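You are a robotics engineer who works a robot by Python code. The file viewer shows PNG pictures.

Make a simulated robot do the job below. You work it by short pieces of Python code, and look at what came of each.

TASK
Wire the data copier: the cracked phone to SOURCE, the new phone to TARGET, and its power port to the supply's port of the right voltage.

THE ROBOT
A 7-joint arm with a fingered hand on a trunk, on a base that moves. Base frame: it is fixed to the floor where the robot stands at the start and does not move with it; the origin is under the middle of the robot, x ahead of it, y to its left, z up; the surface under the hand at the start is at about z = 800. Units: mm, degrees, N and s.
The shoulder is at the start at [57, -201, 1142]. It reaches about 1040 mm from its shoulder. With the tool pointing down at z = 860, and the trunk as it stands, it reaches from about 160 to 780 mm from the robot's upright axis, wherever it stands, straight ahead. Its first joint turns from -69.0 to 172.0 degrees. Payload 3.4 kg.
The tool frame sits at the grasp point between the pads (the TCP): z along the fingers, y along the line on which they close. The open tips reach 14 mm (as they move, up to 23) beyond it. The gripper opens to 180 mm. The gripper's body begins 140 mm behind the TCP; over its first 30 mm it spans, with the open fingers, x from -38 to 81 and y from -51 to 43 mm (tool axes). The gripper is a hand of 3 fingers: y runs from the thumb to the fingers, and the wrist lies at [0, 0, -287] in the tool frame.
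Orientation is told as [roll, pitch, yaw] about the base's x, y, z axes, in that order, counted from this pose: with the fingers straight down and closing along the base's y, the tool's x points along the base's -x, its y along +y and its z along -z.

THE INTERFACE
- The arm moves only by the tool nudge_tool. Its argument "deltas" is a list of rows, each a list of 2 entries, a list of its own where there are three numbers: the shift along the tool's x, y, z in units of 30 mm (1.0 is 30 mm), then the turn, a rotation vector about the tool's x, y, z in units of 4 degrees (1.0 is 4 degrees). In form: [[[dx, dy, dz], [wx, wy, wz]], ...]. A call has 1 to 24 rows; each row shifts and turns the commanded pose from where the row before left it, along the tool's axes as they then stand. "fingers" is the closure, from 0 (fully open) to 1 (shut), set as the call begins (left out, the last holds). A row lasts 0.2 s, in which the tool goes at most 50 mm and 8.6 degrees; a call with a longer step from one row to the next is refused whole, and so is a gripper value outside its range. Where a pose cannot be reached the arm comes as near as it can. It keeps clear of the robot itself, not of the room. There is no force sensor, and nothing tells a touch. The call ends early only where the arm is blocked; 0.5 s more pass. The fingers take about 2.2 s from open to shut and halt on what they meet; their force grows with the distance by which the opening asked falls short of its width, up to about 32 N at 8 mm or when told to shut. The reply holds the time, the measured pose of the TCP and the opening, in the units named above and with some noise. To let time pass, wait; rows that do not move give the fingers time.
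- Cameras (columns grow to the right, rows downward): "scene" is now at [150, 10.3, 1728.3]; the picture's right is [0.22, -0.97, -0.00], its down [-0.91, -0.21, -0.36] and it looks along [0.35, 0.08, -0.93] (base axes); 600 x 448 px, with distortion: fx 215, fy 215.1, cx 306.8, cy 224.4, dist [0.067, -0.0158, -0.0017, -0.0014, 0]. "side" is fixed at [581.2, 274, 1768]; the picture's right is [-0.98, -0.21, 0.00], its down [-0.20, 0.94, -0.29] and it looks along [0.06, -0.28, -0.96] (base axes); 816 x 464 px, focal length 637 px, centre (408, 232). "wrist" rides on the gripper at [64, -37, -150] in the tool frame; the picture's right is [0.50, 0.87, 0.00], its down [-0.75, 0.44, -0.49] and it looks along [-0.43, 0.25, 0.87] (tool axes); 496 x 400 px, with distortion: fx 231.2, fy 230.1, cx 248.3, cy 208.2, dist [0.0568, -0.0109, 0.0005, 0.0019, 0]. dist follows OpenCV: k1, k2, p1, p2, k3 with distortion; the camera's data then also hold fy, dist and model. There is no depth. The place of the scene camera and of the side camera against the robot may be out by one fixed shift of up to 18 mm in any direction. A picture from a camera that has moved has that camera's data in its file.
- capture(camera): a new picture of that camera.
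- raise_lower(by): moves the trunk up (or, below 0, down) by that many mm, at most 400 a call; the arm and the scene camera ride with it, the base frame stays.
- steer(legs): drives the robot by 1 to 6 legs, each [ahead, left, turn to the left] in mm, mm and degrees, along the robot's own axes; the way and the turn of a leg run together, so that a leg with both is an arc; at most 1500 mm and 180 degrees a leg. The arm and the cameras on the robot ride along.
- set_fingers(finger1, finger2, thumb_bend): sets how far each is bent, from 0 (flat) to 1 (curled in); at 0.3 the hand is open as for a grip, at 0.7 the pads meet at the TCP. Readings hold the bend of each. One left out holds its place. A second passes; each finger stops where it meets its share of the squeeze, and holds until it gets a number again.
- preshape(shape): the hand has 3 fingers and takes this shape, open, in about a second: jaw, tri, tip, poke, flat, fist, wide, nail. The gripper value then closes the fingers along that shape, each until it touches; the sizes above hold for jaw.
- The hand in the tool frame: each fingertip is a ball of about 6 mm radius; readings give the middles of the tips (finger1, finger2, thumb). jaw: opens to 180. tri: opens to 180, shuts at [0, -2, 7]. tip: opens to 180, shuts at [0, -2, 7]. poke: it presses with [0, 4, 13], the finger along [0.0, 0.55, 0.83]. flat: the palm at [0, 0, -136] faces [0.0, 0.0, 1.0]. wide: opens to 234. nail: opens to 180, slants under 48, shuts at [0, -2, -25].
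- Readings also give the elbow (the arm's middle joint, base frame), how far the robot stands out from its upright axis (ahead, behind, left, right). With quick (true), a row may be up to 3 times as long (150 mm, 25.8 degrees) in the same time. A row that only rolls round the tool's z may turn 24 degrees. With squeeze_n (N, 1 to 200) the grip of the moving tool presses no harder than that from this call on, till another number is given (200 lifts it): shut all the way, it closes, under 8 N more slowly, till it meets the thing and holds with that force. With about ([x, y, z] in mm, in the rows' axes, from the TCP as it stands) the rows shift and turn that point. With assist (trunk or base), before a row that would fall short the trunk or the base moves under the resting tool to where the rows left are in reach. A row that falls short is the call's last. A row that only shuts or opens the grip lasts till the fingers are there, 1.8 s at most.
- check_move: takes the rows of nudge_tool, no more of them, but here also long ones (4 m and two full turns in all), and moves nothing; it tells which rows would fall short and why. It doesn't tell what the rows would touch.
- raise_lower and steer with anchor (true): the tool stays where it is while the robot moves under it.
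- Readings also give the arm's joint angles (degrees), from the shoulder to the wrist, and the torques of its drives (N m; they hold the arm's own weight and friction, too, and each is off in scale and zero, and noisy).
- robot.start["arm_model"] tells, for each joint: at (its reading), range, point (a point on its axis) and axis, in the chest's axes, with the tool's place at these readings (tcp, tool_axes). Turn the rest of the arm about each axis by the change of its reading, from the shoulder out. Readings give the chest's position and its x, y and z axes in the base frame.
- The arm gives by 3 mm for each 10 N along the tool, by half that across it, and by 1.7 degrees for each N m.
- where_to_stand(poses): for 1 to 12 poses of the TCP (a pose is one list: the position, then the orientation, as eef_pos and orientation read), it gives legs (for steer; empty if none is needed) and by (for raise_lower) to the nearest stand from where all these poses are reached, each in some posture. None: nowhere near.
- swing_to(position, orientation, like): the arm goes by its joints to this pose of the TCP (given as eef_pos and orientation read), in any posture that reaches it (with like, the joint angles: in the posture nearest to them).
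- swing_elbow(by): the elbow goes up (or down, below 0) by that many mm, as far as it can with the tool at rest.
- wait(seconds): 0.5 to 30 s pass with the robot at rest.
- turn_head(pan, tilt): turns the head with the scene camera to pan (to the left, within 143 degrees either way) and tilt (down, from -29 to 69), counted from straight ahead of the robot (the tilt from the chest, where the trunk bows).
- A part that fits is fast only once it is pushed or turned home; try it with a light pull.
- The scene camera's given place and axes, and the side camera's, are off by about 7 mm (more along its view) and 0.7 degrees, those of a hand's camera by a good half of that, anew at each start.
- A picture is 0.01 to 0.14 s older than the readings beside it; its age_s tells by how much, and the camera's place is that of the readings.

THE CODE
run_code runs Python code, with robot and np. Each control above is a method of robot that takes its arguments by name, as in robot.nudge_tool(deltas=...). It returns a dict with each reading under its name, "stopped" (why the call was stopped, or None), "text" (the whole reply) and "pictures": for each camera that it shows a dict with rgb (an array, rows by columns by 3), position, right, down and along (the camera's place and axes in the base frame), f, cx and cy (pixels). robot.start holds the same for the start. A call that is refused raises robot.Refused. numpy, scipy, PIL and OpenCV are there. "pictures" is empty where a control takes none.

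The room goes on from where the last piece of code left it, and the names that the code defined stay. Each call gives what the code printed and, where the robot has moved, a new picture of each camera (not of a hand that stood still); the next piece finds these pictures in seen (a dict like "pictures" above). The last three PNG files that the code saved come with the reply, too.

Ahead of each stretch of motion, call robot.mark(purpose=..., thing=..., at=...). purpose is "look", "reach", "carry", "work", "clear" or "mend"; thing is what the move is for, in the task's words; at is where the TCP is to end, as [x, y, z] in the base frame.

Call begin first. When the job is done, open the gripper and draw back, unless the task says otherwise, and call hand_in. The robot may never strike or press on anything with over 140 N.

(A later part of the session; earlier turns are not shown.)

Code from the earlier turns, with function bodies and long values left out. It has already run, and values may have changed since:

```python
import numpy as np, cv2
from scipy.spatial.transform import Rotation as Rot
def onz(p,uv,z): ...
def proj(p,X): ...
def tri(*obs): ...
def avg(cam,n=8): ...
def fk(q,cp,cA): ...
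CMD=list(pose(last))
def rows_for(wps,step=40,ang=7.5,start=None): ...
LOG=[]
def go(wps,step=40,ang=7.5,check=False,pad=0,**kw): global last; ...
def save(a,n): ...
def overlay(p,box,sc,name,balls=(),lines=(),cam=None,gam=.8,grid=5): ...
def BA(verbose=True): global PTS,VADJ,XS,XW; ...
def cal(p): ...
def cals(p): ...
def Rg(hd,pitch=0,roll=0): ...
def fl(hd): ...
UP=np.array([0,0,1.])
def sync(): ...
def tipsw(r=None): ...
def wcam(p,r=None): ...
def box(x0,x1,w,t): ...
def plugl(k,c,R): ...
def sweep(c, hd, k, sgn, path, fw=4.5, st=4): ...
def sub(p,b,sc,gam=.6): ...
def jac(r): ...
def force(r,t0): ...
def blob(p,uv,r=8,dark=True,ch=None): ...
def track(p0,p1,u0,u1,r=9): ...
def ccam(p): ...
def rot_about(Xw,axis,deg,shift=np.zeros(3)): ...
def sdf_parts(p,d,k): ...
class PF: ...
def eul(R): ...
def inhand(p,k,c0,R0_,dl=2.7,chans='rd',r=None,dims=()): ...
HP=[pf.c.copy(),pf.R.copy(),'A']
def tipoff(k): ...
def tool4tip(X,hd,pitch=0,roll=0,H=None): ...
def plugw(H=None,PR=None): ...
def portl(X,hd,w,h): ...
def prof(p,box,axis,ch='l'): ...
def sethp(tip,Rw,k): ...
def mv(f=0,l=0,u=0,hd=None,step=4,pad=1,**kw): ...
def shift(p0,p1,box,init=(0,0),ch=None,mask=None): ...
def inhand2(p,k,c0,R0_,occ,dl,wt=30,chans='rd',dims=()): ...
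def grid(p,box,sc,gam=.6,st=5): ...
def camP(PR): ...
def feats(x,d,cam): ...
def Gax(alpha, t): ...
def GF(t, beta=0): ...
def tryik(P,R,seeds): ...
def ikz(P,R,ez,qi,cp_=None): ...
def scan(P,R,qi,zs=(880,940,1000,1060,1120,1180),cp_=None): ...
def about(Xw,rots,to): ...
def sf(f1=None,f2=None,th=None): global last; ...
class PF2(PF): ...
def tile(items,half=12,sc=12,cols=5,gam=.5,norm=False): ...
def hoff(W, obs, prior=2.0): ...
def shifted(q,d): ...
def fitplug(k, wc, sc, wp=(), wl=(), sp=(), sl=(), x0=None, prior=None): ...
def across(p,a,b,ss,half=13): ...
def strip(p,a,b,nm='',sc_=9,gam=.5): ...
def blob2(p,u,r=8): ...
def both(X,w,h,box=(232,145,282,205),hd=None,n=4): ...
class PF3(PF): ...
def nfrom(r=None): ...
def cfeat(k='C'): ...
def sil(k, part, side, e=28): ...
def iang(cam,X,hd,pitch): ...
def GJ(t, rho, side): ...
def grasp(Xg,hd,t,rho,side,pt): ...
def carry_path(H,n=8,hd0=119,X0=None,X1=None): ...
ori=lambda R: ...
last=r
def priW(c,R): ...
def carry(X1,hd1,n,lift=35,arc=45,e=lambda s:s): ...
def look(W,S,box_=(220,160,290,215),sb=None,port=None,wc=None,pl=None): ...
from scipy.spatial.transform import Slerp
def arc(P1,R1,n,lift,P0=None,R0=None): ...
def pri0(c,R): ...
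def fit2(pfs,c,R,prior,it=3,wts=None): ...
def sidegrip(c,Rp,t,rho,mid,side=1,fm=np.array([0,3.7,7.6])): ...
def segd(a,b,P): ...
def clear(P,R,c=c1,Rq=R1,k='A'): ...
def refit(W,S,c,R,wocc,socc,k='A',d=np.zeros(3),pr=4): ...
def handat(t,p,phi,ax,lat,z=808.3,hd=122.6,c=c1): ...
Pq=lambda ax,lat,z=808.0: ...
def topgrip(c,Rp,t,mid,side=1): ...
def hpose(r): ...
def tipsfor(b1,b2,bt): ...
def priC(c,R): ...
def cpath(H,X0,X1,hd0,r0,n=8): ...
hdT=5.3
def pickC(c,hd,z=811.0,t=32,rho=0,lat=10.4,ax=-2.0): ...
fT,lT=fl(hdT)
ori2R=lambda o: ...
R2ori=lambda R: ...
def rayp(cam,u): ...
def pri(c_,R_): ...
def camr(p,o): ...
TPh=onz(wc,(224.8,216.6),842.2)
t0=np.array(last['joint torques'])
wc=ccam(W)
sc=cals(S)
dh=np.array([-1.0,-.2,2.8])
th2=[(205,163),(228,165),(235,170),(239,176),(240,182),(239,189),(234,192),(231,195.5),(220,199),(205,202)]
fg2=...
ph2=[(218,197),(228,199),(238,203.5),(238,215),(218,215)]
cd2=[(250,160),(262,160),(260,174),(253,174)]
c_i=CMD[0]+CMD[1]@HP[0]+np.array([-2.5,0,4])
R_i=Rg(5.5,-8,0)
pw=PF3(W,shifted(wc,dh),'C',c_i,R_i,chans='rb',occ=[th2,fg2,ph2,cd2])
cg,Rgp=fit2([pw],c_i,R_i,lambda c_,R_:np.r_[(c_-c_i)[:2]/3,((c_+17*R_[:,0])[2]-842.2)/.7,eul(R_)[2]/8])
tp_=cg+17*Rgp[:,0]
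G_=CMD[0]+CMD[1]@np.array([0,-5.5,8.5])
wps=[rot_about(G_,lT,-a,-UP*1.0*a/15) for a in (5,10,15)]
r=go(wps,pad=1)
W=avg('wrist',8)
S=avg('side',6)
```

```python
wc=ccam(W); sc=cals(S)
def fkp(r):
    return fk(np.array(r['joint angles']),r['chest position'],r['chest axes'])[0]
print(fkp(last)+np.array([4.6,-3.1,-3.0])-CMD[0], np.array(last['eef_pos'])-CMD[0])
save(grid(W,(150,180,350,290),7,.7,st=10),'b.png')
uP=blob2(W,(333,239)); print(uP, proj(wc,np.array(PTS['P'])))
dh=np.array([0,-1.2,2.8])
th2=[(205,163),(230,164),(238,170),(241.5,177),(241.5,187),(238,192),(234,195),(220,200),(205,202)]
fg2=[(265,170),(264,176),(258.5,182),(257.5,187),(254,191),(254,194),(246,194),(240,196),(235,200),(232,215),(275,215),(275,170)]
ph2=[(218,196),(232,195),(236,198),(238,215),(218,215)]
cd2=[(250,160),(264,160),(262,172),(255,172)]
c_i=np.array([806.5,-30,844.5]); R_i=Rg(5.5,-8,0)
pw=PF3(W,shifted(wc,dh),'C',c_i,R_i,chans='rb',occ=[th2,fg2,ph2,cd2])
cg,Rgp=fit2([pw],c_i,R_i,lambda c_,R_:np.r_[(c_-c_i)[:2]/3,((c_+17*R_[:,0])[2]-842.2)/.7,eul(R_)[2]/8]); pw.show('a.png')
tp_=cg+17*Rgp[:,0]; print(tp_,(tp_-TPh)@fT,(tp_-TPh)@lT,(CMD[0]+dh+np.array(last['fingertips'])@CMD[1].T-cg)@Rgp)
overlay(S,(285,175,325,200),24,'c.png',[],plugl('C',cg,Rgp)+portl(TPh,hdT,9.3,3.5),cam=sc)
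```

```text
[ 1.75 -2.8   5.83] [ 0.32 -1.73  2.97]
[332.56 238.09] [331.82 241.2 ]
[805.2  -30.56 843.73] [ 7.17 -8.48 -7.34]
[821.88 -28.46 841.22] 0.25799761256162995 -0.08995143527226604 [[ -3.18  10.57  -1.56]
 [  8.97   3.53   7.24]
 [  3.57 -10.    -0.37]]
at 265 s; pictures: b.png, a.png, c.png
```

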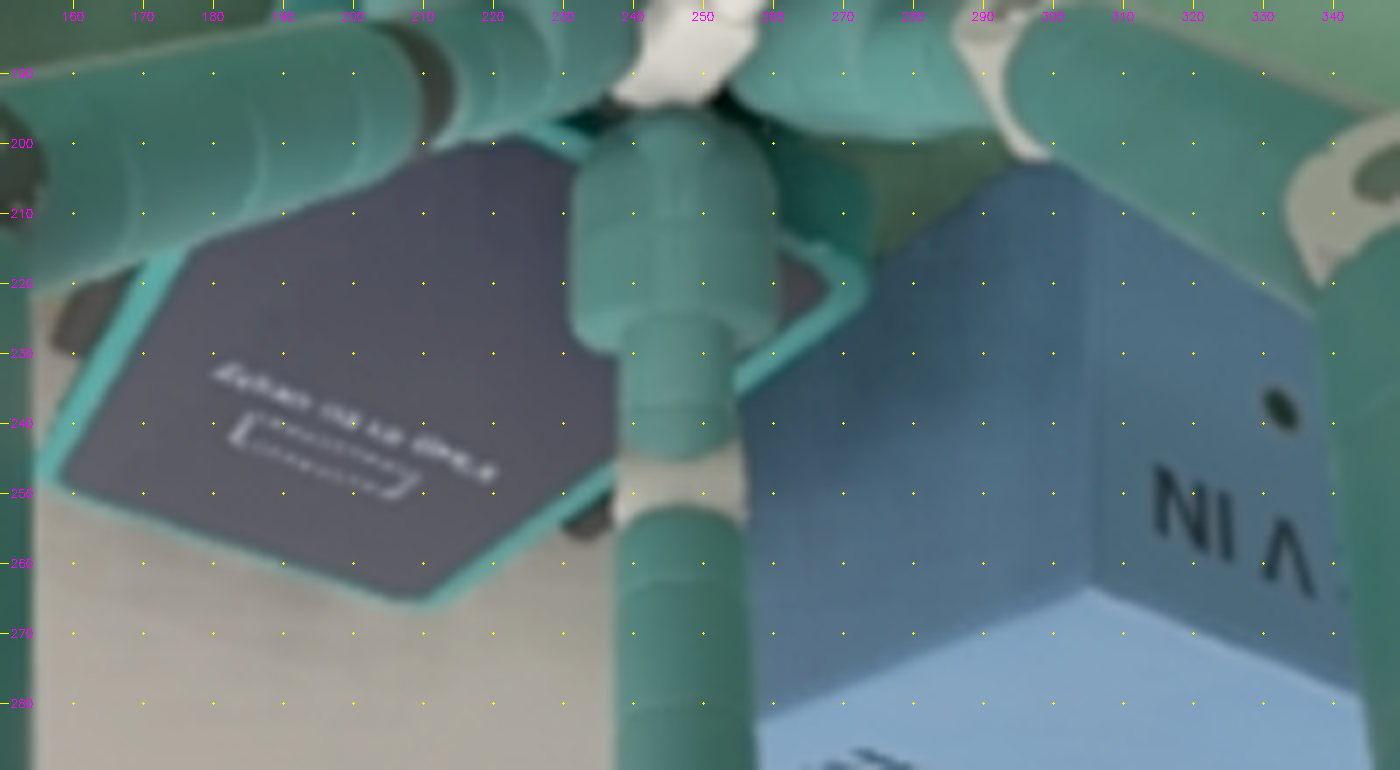

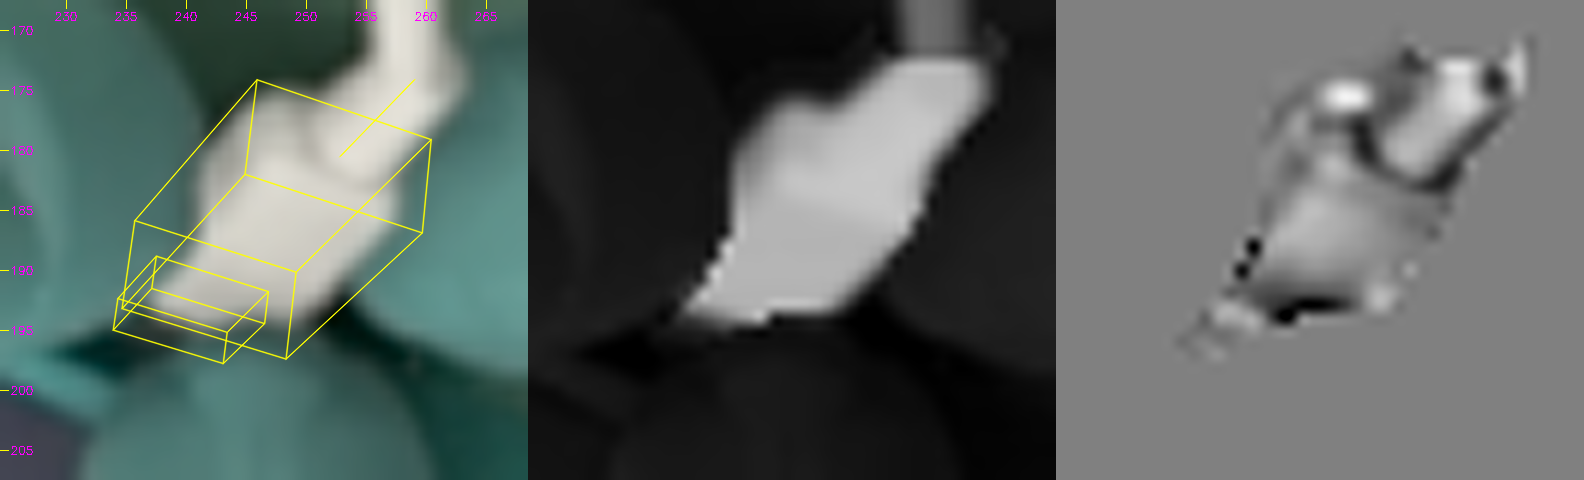

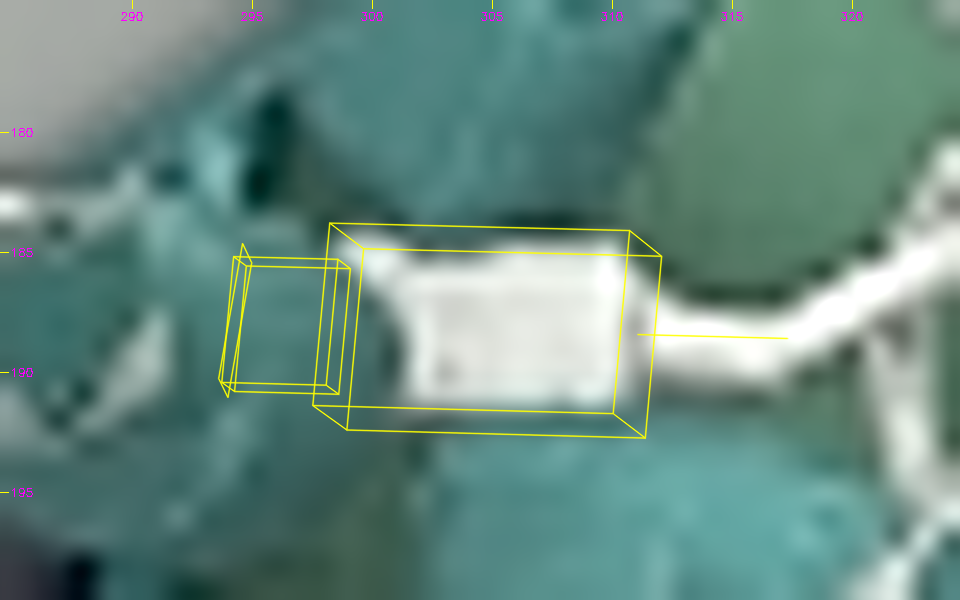

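```python
Rw=Rg(6.5,-8.5,-4); sethp(cg-dh+17*Rw[:,0],Rw,'C')
f_,l_=fl(12); Xs=np.array([772,-12,0])+17*f_
P_,R_=tool4tip(Xs,12,-20,-2); zf=(P_+np.array(last['fingertips'])@R_.T)[:,2]; P_=P_+UP*(807.5-zf.min())
print(P_,R2ori(R_),plugw(PR=(P_,R_)))
Pb=CMD[0]-9*fT+UP*2.0
wps=[(CMD[0]-4*fT+UP*1.5,CMD[1]),(Pb,CMD[1])]
sl=Slerp([0,1],Rot.from_matrix([CMD[1],R_]))
for s,sz in[(.4,.15),(.8,.5),(1,.82),(1,1)]: wps.append((Pb+(P_-Pb)*np.array([s,s,sz]),sl(s).as_matrix()))
rows,_=rows_for(wps,40,8.3); txt=robot.check_move(deltas=rows)['text']; print(len(rows),txt)
if 'every row' in txt:
    robot.mark(purpose='mend',thing='white cable, USB-C plug: lay it down to grip it farther back',at=[float(v) for v in P_])
    r=go(wps,ang=8.3,pad=1); print(tipsw().round(1))
    W=avg('wrist',4); S=avg('side',4); look(W,S,(218,160,278,220))
```

```text
[773.44  -7.52 816.83] [  6.21 -13.93   8.9 ] (array([788.63,  -8.47, 802.96]), array([ 12., -20.,  -2.]))
6 every row is in reach
fingertips at the last pose, as now bent (base frame): [[767.0, -2.0, 808.0], [783.0, -5.0, 813.0], [778.0, -21.0, 809.0]]
t 266.6 pos [773.3, -7.6, 818.1] ori [6.0, -13.9, 8.9] w 6.4 stop None
 tips [[7.7, 5.1, 8.3], [-5.6, 6.1, 8.5], [-0.6, -15.1, 6.8]] q [92.2, 50.7, -88.8, 77.5, -91.1, 71.7, 106.9] tq [20.44, 0.23, 11.54, -0.08, 0.76, -0.19, -0.24] cmd [773.4  -7.5 816.8] [  6.2 -13.9   8.9]
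[[766.8  -2.6 808.8]
 [779.4   0.4 811.9]
 [778.1 -21.3 810.1]]
at 267 s; pictures: scene, wrist, side, a.png, c.png
```

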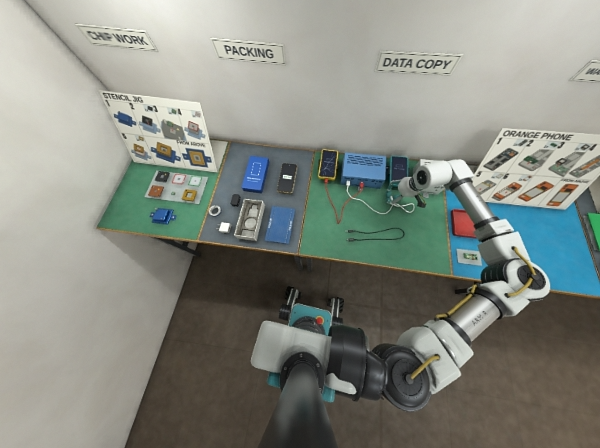

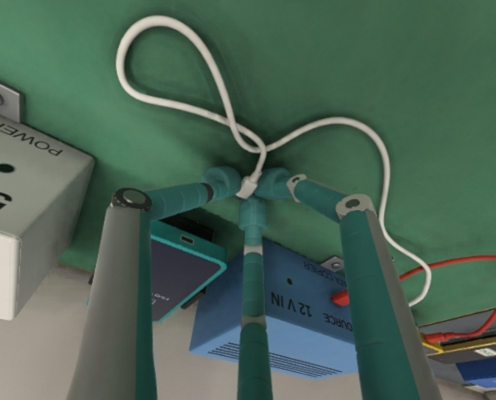

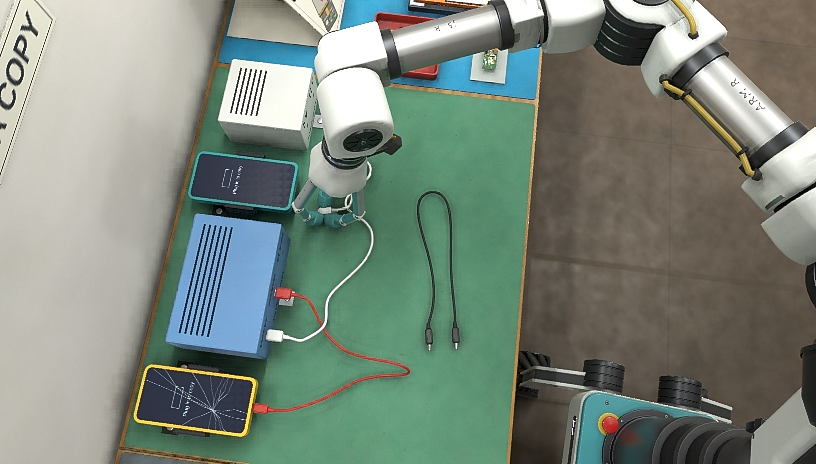

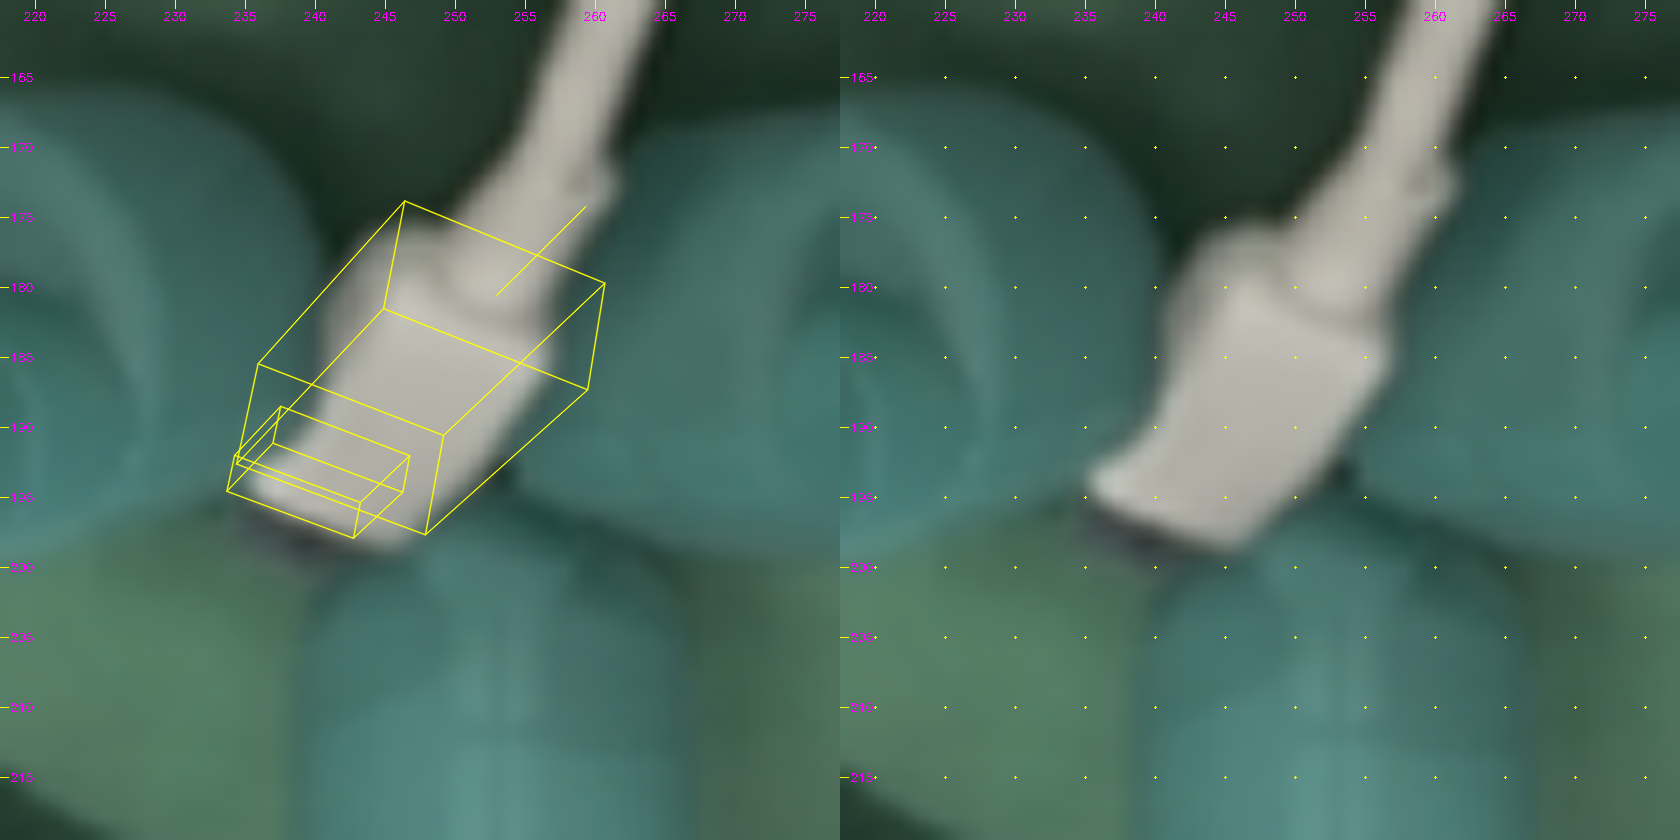

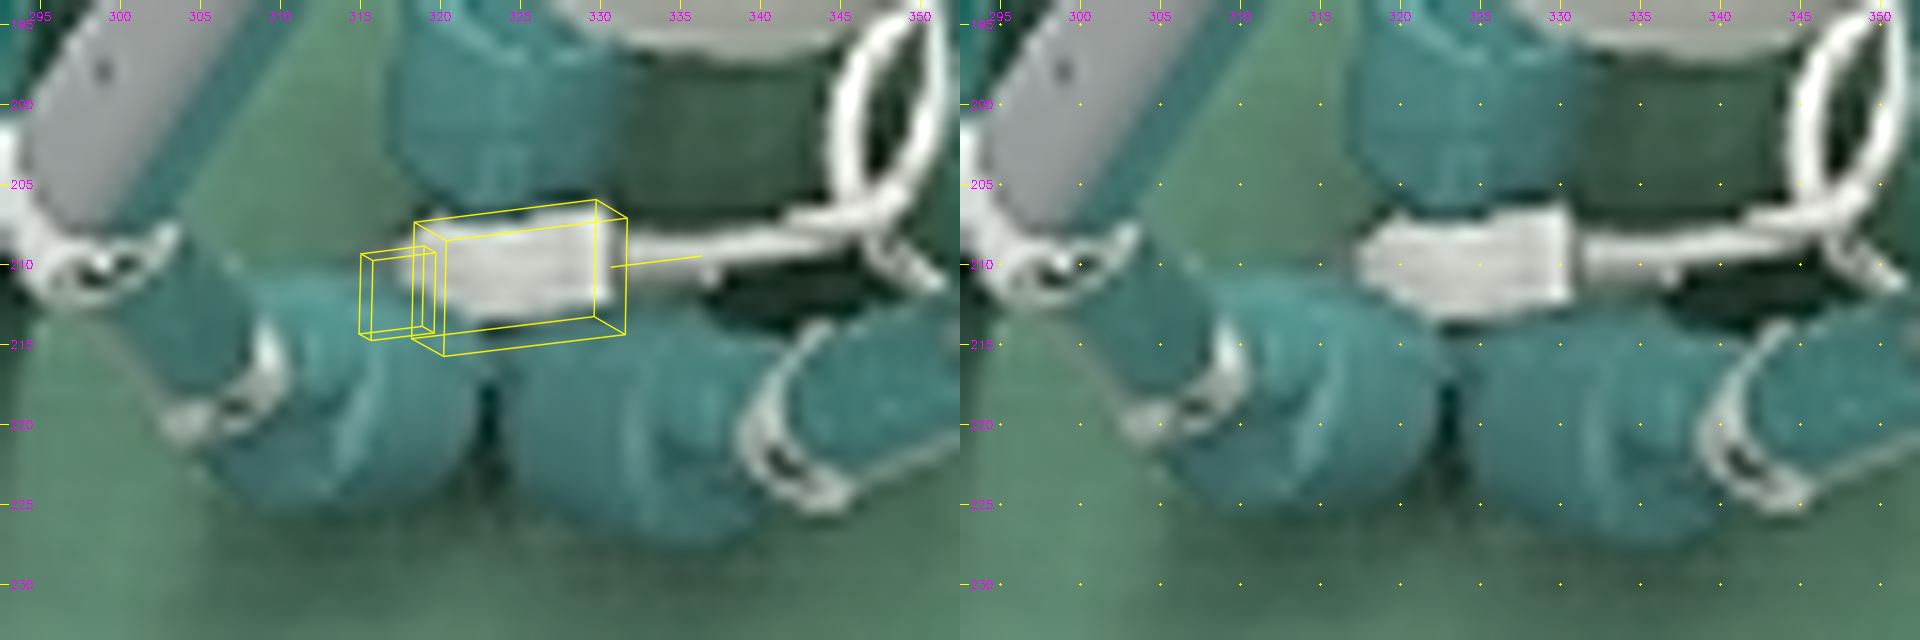

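```python
r=sf(.695,.695,.61); t0=np.array(r['joint torques'])
W=avg('wrist',6); S=avg('side',6); look(W,S,(218,160,278,220),sb=(300,190,360,230))
```

```text
bend [0.69, 0.69, 0.6] tips [[6.5, 5.0, 7.1], [-7.5, 4.1, 6.7], [0.4, -27.0, 7.1]] pos [773.2, -7.8, 818.0] [6.0, -13.9, 8.8] None
at 268 s; pictures: scene, wrist, side, a.png, c.png
```

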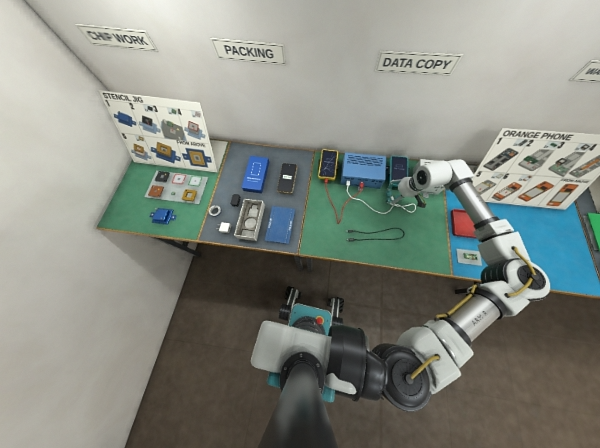

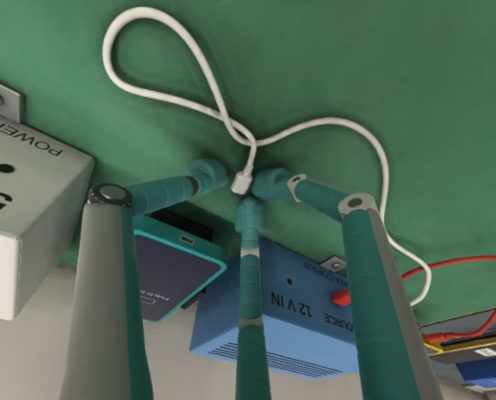

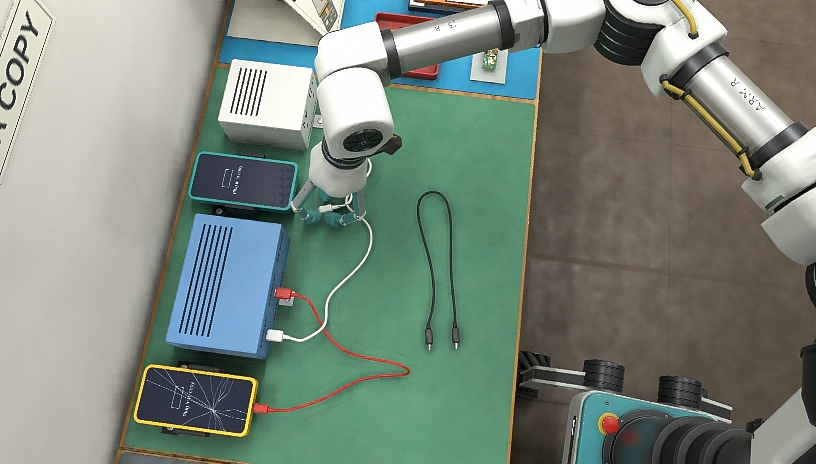

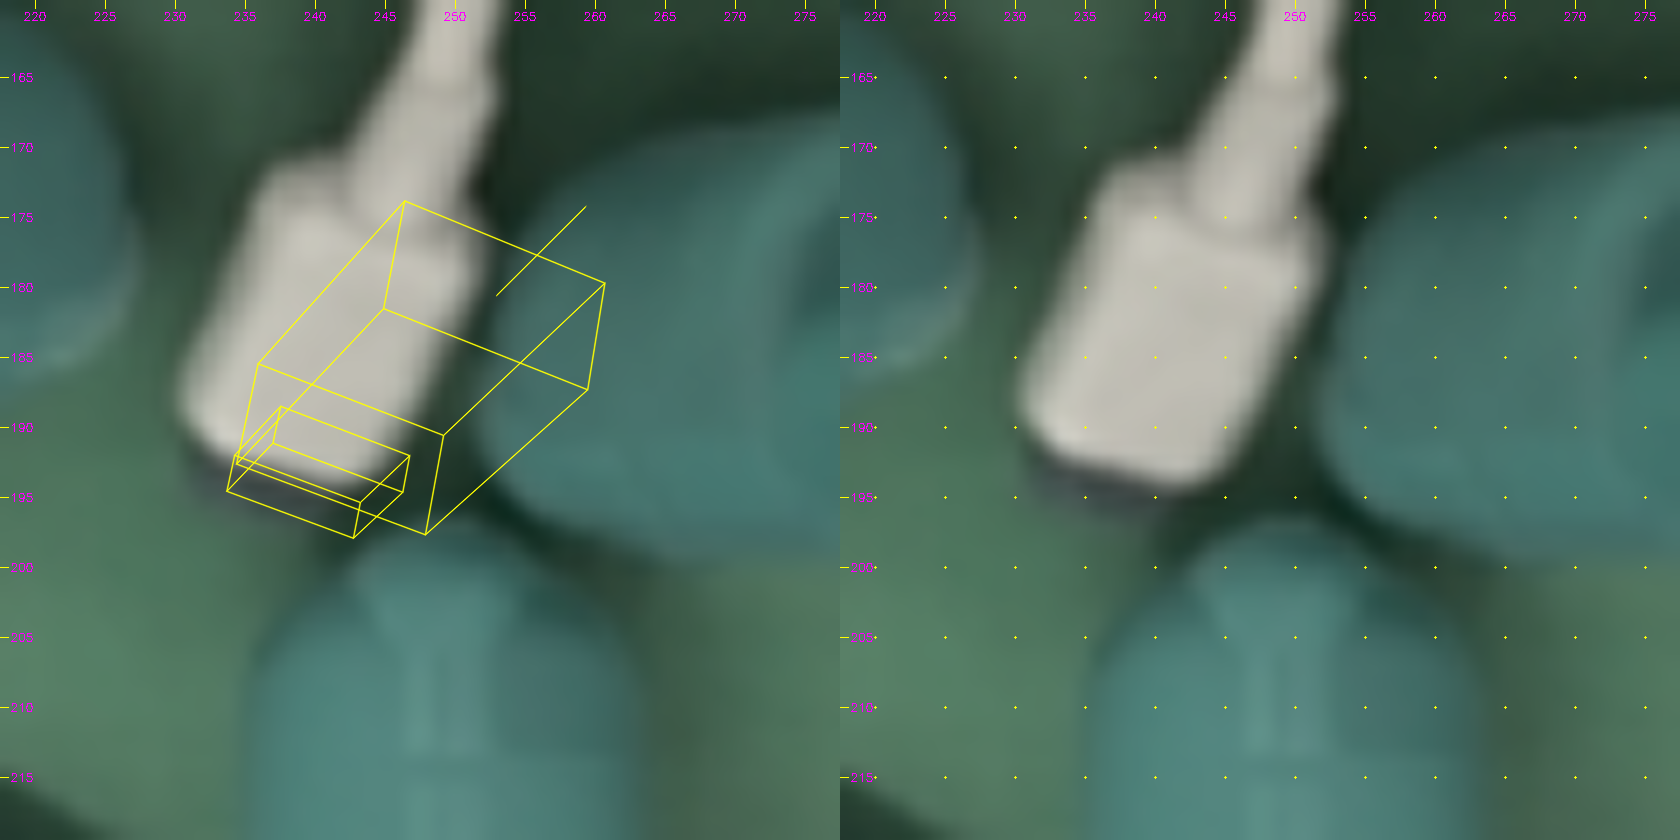

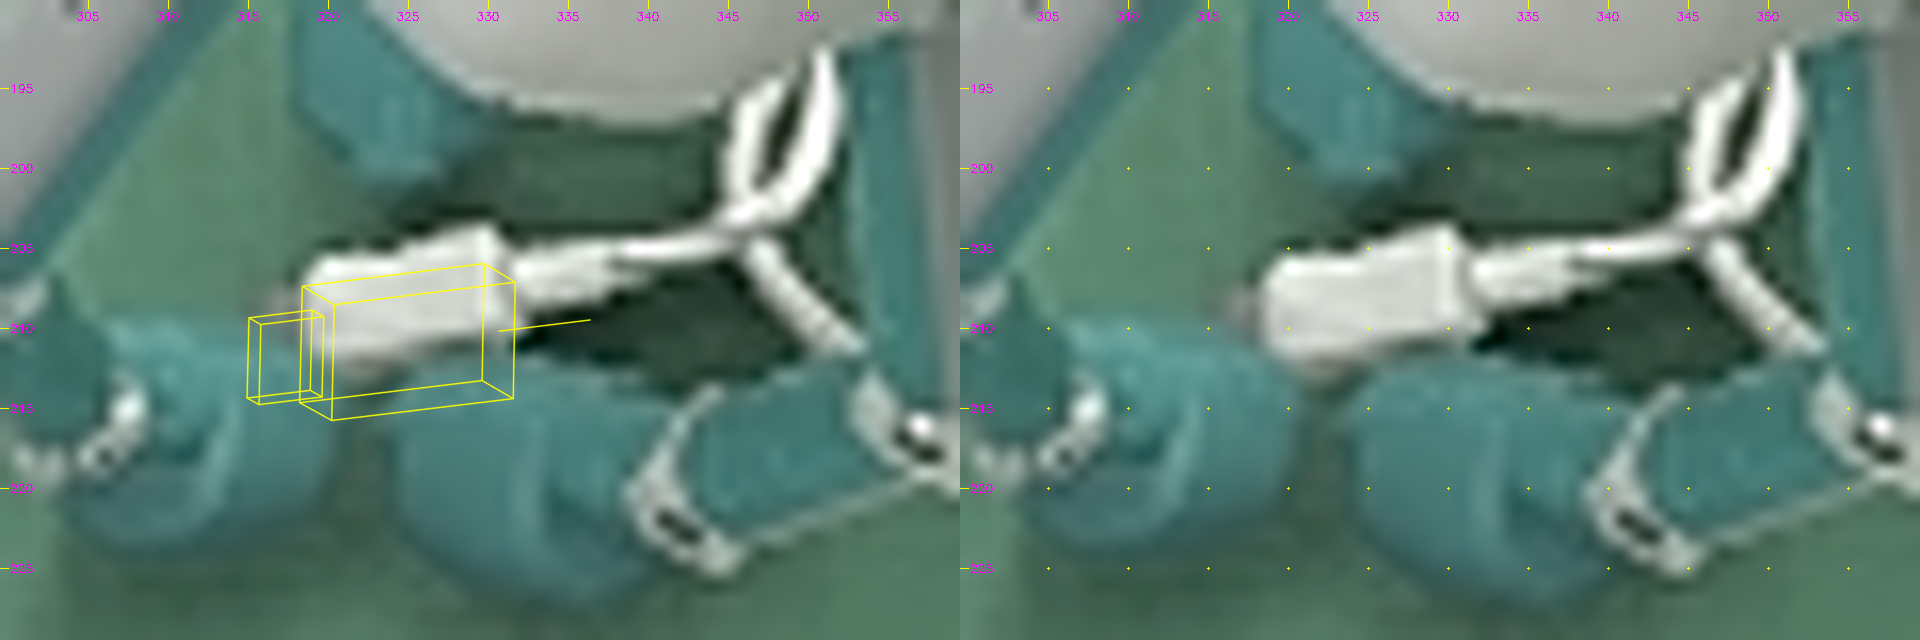

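```python
wc=ccam(W); sc=cals(S); dh=np.array([-.1,-.2,1.0])
fg3=[(262,168),(255,174),(252.8,180),(252,190),(254,195),(246,196),(241,200),(236,207),(275,215),(275,168)]
th3=[(205,155),(224,158),(228,172),(228,183),(220,189),(205,190)]
cd3=[(244,150),(256,150),(254,164),(246,164)]
c_i=np.array([773,-15.5,805.5]); R_i=Rg(19,-7,0)
pw=PF3(W,shifted(wc,dh),'C',c_i,R_i,chans='rb',occ=[th3,fg3,cd3])
def pri(c_,R_):
    low=min((c_+R_@np.array([sx*9,sy*4.5,-3.4]))[2] for sx in(1,-1) for sy in (1,-1)); return np.r_[(low-801)/.3,(c_-c_i)[:2]/3]
cf,Rf=fit2([pw],c_i,R_i,pri); pw.show('a.png')
overlay(S,(310,195,350,220),24,'c.png',[],plugl('C',cf,Rf),cam=sc)
print((tipsw()-cf)@Rf)
```

```text
[770.18 -18.61 809.26] [ 22.08 -13.72   5.66]
[[  3.27  15.62   0.11]
 [ 14.97  12.27   7.1 ]
 [  2.95 -16.93   1.41]]
at 268 s; pictures: a.png, c.png
```

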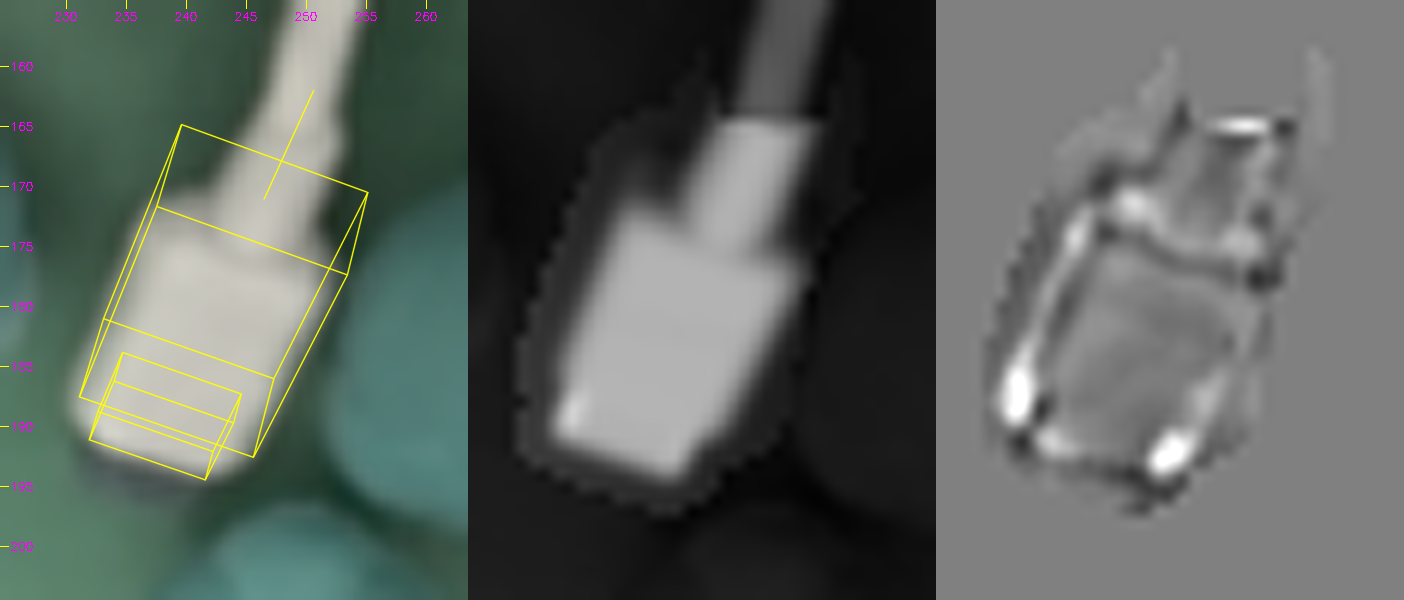

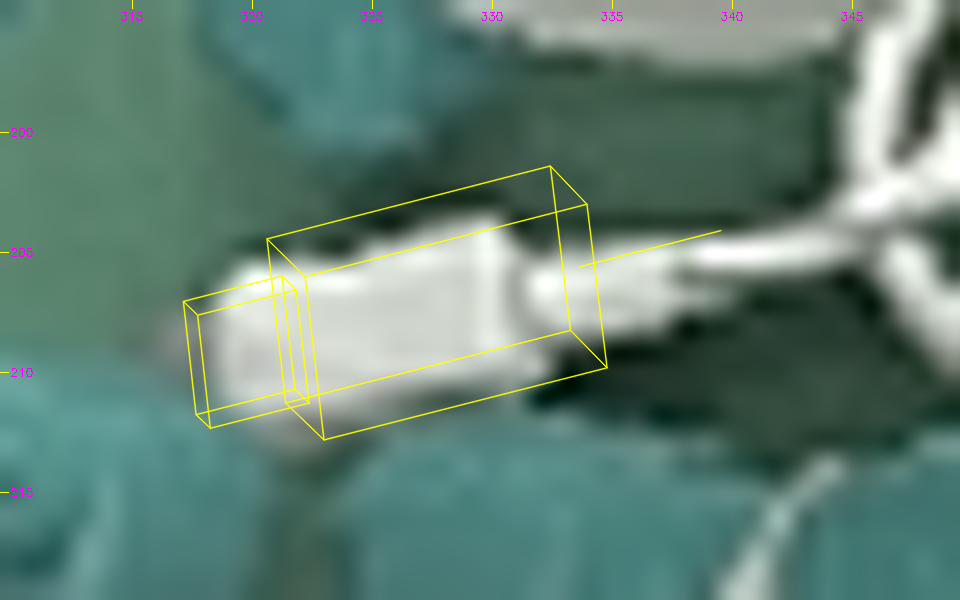

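```python
wcs=shifted(wc,dh)
print(tri((wcs,(241.2,182.2)),(sc,(325.3,208.3))))
c_i=onz(wcs,(241.3,182.0),805.6); R_i=Rg(20,-7,0)
pw=PF3(W,wcs,'C',c_i,R_i,chans='rb',occ=[th3,fg3,cd3])
def pri(c_,R_):
    low=min((c_+R_@np.array([sx*9,sy*4.5,-3.4]))[2] for sx in(1,-1) for sy in (1,-1)); return np.r_[(low-801)/.1,(c_-c_i)[:2]/1]
cf,Rf=fit2([pw],c_i,R_i,pri); pw.show('a.png')
overlay(S,(310,195,350,220),24,'c.png',[],plugl('C',cf,Rf),cam=sc)
print((tipsw()-cf)@Rf)
```

```text
(array([774.08, -16.72, 807.23]), [0.3167838566074211, 0.31678385660755604])
[775.81 -15.82 805.14] [19.42 -3.02 -3.73]
[[ -3.65  14.58   5.73]
 [  9.25  10.89   9.84]
 [ -2.81 -17.75   1.88]]
at 268 s; pictures: a.png, c.png
```

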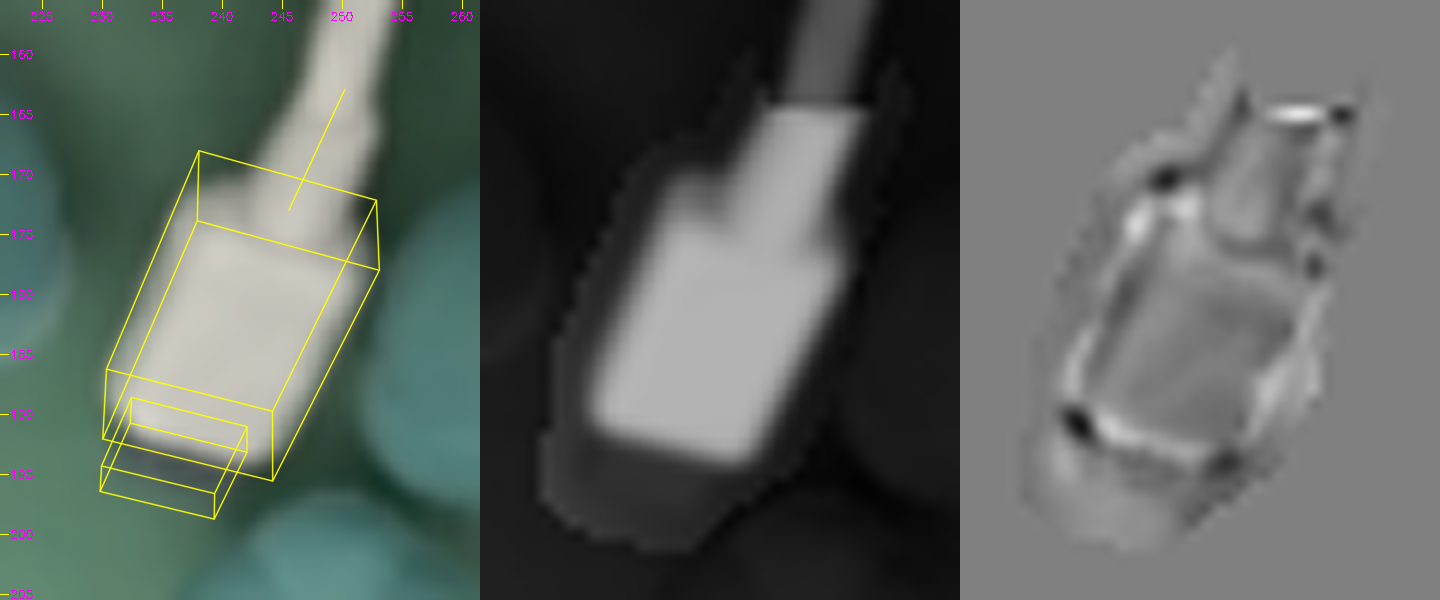

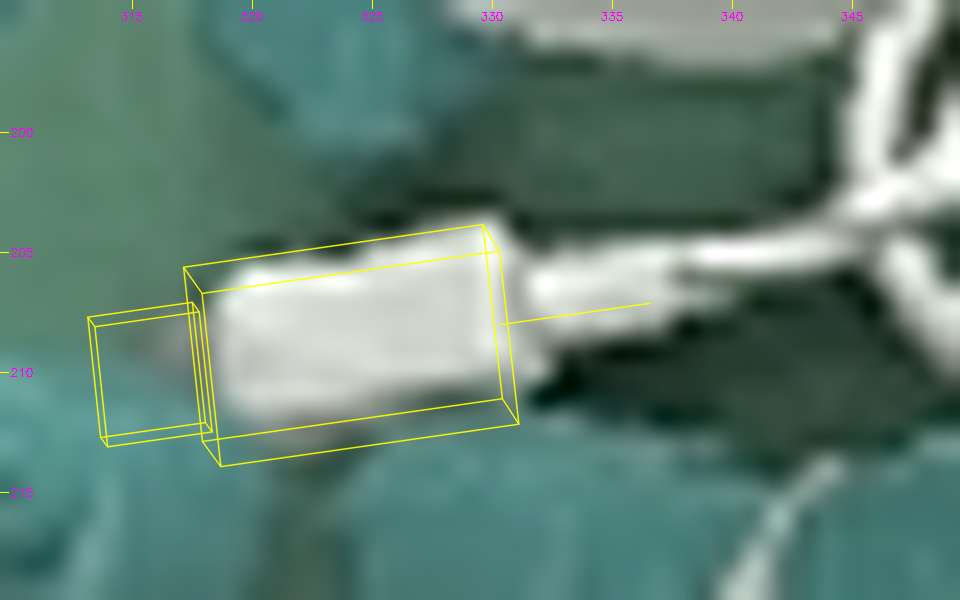

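```python
def prx(x):
    R=Rg(*x[3:]); c_=x[:3]-17*R[:,0]
    low=min((c_+R@np.array(v))[2] for v in([8.5,4,-3.4],[8.5,-4,-3.4],[-8.5,0,-3.4],[17,3,-1.25],[17,-3,-1.25])); return np.r_[(low-801)/.2,x[5]/5]
scb=shifted(sc,np.array([1.3,.6,0]))
x=fitplug('C',wcs,scb,wp=[((-20,0,0),(249.6,165.0)),((17,-3.6,1),(231.2,194.0)),((17,3.6,1),(238.8,196.3)),((-10,0,3.2),(244.9,176.2))],
 wl=[((9,-5.6,-2),(-9,-5.6,-2),(231.2,186)),((9,-5.6,-2),(-9,-5.6,-2),(235.6,175)),((9,5.6,2),(-9,5.6,2),(245.8,191)),((9,5.6,2),(-9,5.6,2),(251.2,180)),((9.6,-4,2.8),(9.6,4,2.8),(238,193.3))],
 sp=[((-20,0,0),(337.6,206.3)),((-9.3,0,3),(330,206.8))],sl=[((9.6,-4,2.5),(9.6,4,2.5),(318.4,209))],x0=[791,-10,803,20,-10,0],prior=prx)
Rf=Rg(*x[3:]); cf=x[:3]-17*Rf[:,0]; print(cf,(tipsw()-cf)@Rf)
look(W,S,(222,155,272,205),wc=wcs,pl=plugl('C',cf,Rf),sb=(305,195,350,222))
```

```text
tip [791.28 -10.27 802.91] hd,pitch,roll [20.21 -9.49  0.  ] sd [0.3  0.27 0.31 0.69 1.05 3.16] res [ 0.  -0.3 -0.7  1.3  0.3  1.3 -0.2  1.5 -0.3 -1.3  1.4  0.5  1.7 -0.5
 -0.3  0.5  0.   1.2 -0.2  0. ]
[775.55 -16.06 805.71] [[ -3.55  15.11   3.85]
 [  8.74  11.51   9.61]
 [ -2.96 -17.42   2.14]]
at 268 s; pictures: a.png, c.png
```

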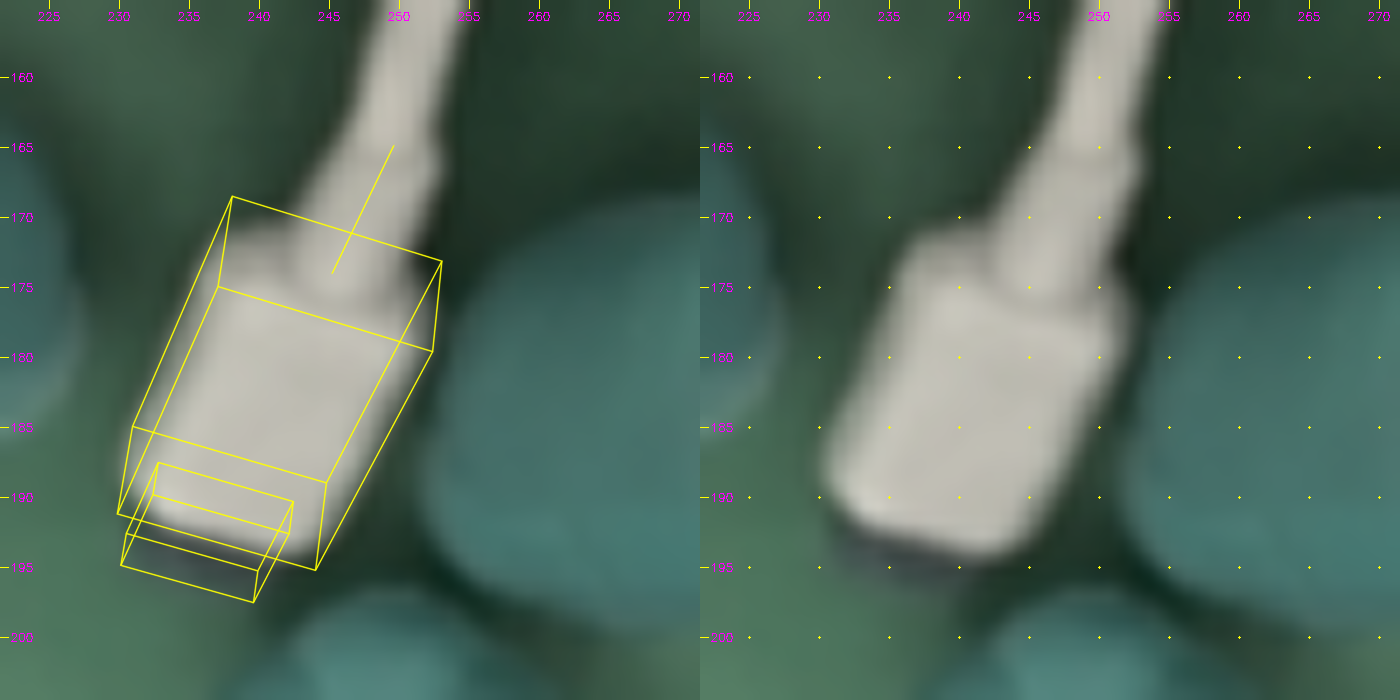

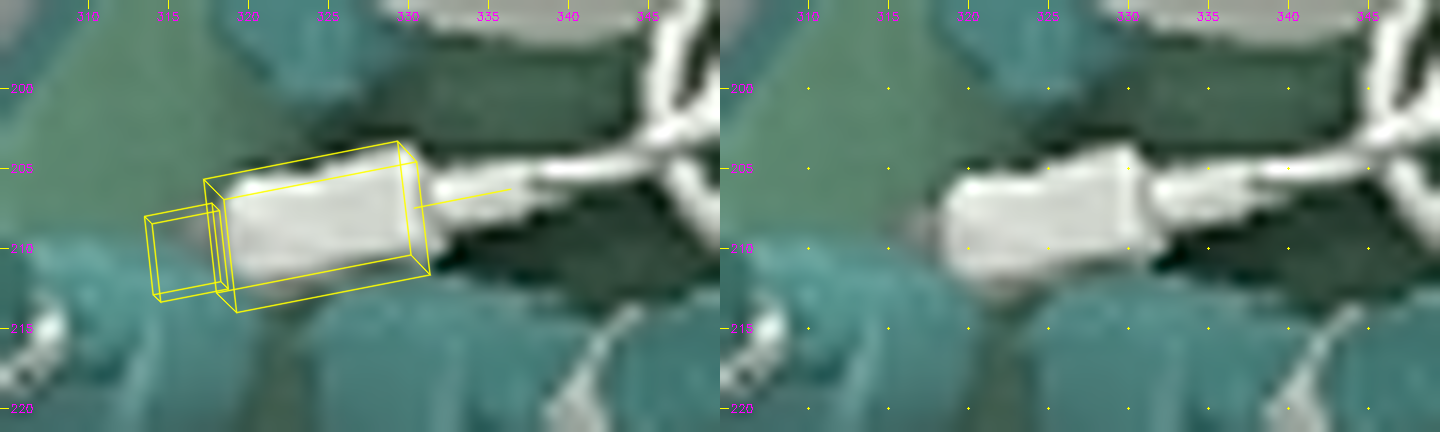

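```python
Rq=Rg(20.2,-10,0); fW,lW=fl(20.2)
Rgw=ori2R([0,-1.5,20.2+11]); mid=cf+Rq@np.array([-9.2,11.5,0]); mid[2]=807.3
tl=np.array(last['fingertips']); fm2=tl[:2].mean(0)
Pg=mid-Rgw@fm2
print(Pg,(Pg+tl@Rgw.T-cf)@Rq)
robot.mark(purpose='mend',thing='white cable, USB-C plug: grip it by its tail',at=[float(v) for v in Pg])
sl=Slerp([0,1],Rot.from_matrix([CMD[1],Rgw])); P0_=CMD[0].copy()
wps=[(P0_+(Pg-P0_)*s+(1.2*lW+1.5*UP)*np.sin(np.pi*s),sl(s).as_matrix()) for s in (.25,.5,.75,1)]
for w_ in wps: print(((w_[0]+tl@w_[1].T-cf)@Rq).round(1).tolist())
r=go(wps,ang=8.3,pad=1); print(force(r,t0),tipsw().round(1))
W=avg('wrist',4); S=avg('side',4); dh=np.array(r['eef_pos'])-CMD[0]
look(W,S,(212,165,272,220),wc=shifted(ccam(W),dh),pl=plugl('C',cf,Rf),sb=(305,195,350,222))
```

```text
[764.85 -12.64 814.18] [[-15.98  10.61  -1.59]
 [ -2.42  12.39   1.58]
 [ -4.1  -19.64   0.66]]
[[-6.6, 15.1, 2.6], [6.2, 12.9, 7.9], [-3.1, -17.3, 2.1]]
[[-9.9, 14.3, 1.9], [3.3, 13.4, 6.6], [-3.6, -17.6, 2.5]]
[[-13.0, 12.7, 0.4], [0.4, 13.2, 4.4], [-3.9, -18.5, 1.9]]
[[-16.0, 10.6, -1.6], [-2.4, 12.4, 1.6], [-4.1, -19.6, 0.7]]
t 268.9 pos [764.9, -14.1, 816.1] ori [0.0, -1.5, 30.8] w 17.2 stop None
 tips [[6.5, 5.0, 7.1], [-8.2, 6.3, 7.9], [0.4, -27.0, 7.1]] q [95.0, 41.9, -91.7, 66.3, -90.3, 84.9, 83.5] tq [23.31, -0.85, 10.82, -0.62, 0.71, 0.12, -0.3] cmd [764.8 -12.6 814.2] [ 0.  -1.5 31.2]
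(array([ 0.5,  0.8, -0.9]), array([ 2. , -2. , -1.1, -0.4, -0. ,  0. , -0. ])) [[756.9 -13.  808.8]
 [768.9  -4.4 808.4]
 [778.5 -37.4 809. ]]
at 269 s; pictures: scene, wrist, side, a.png, c.png
```

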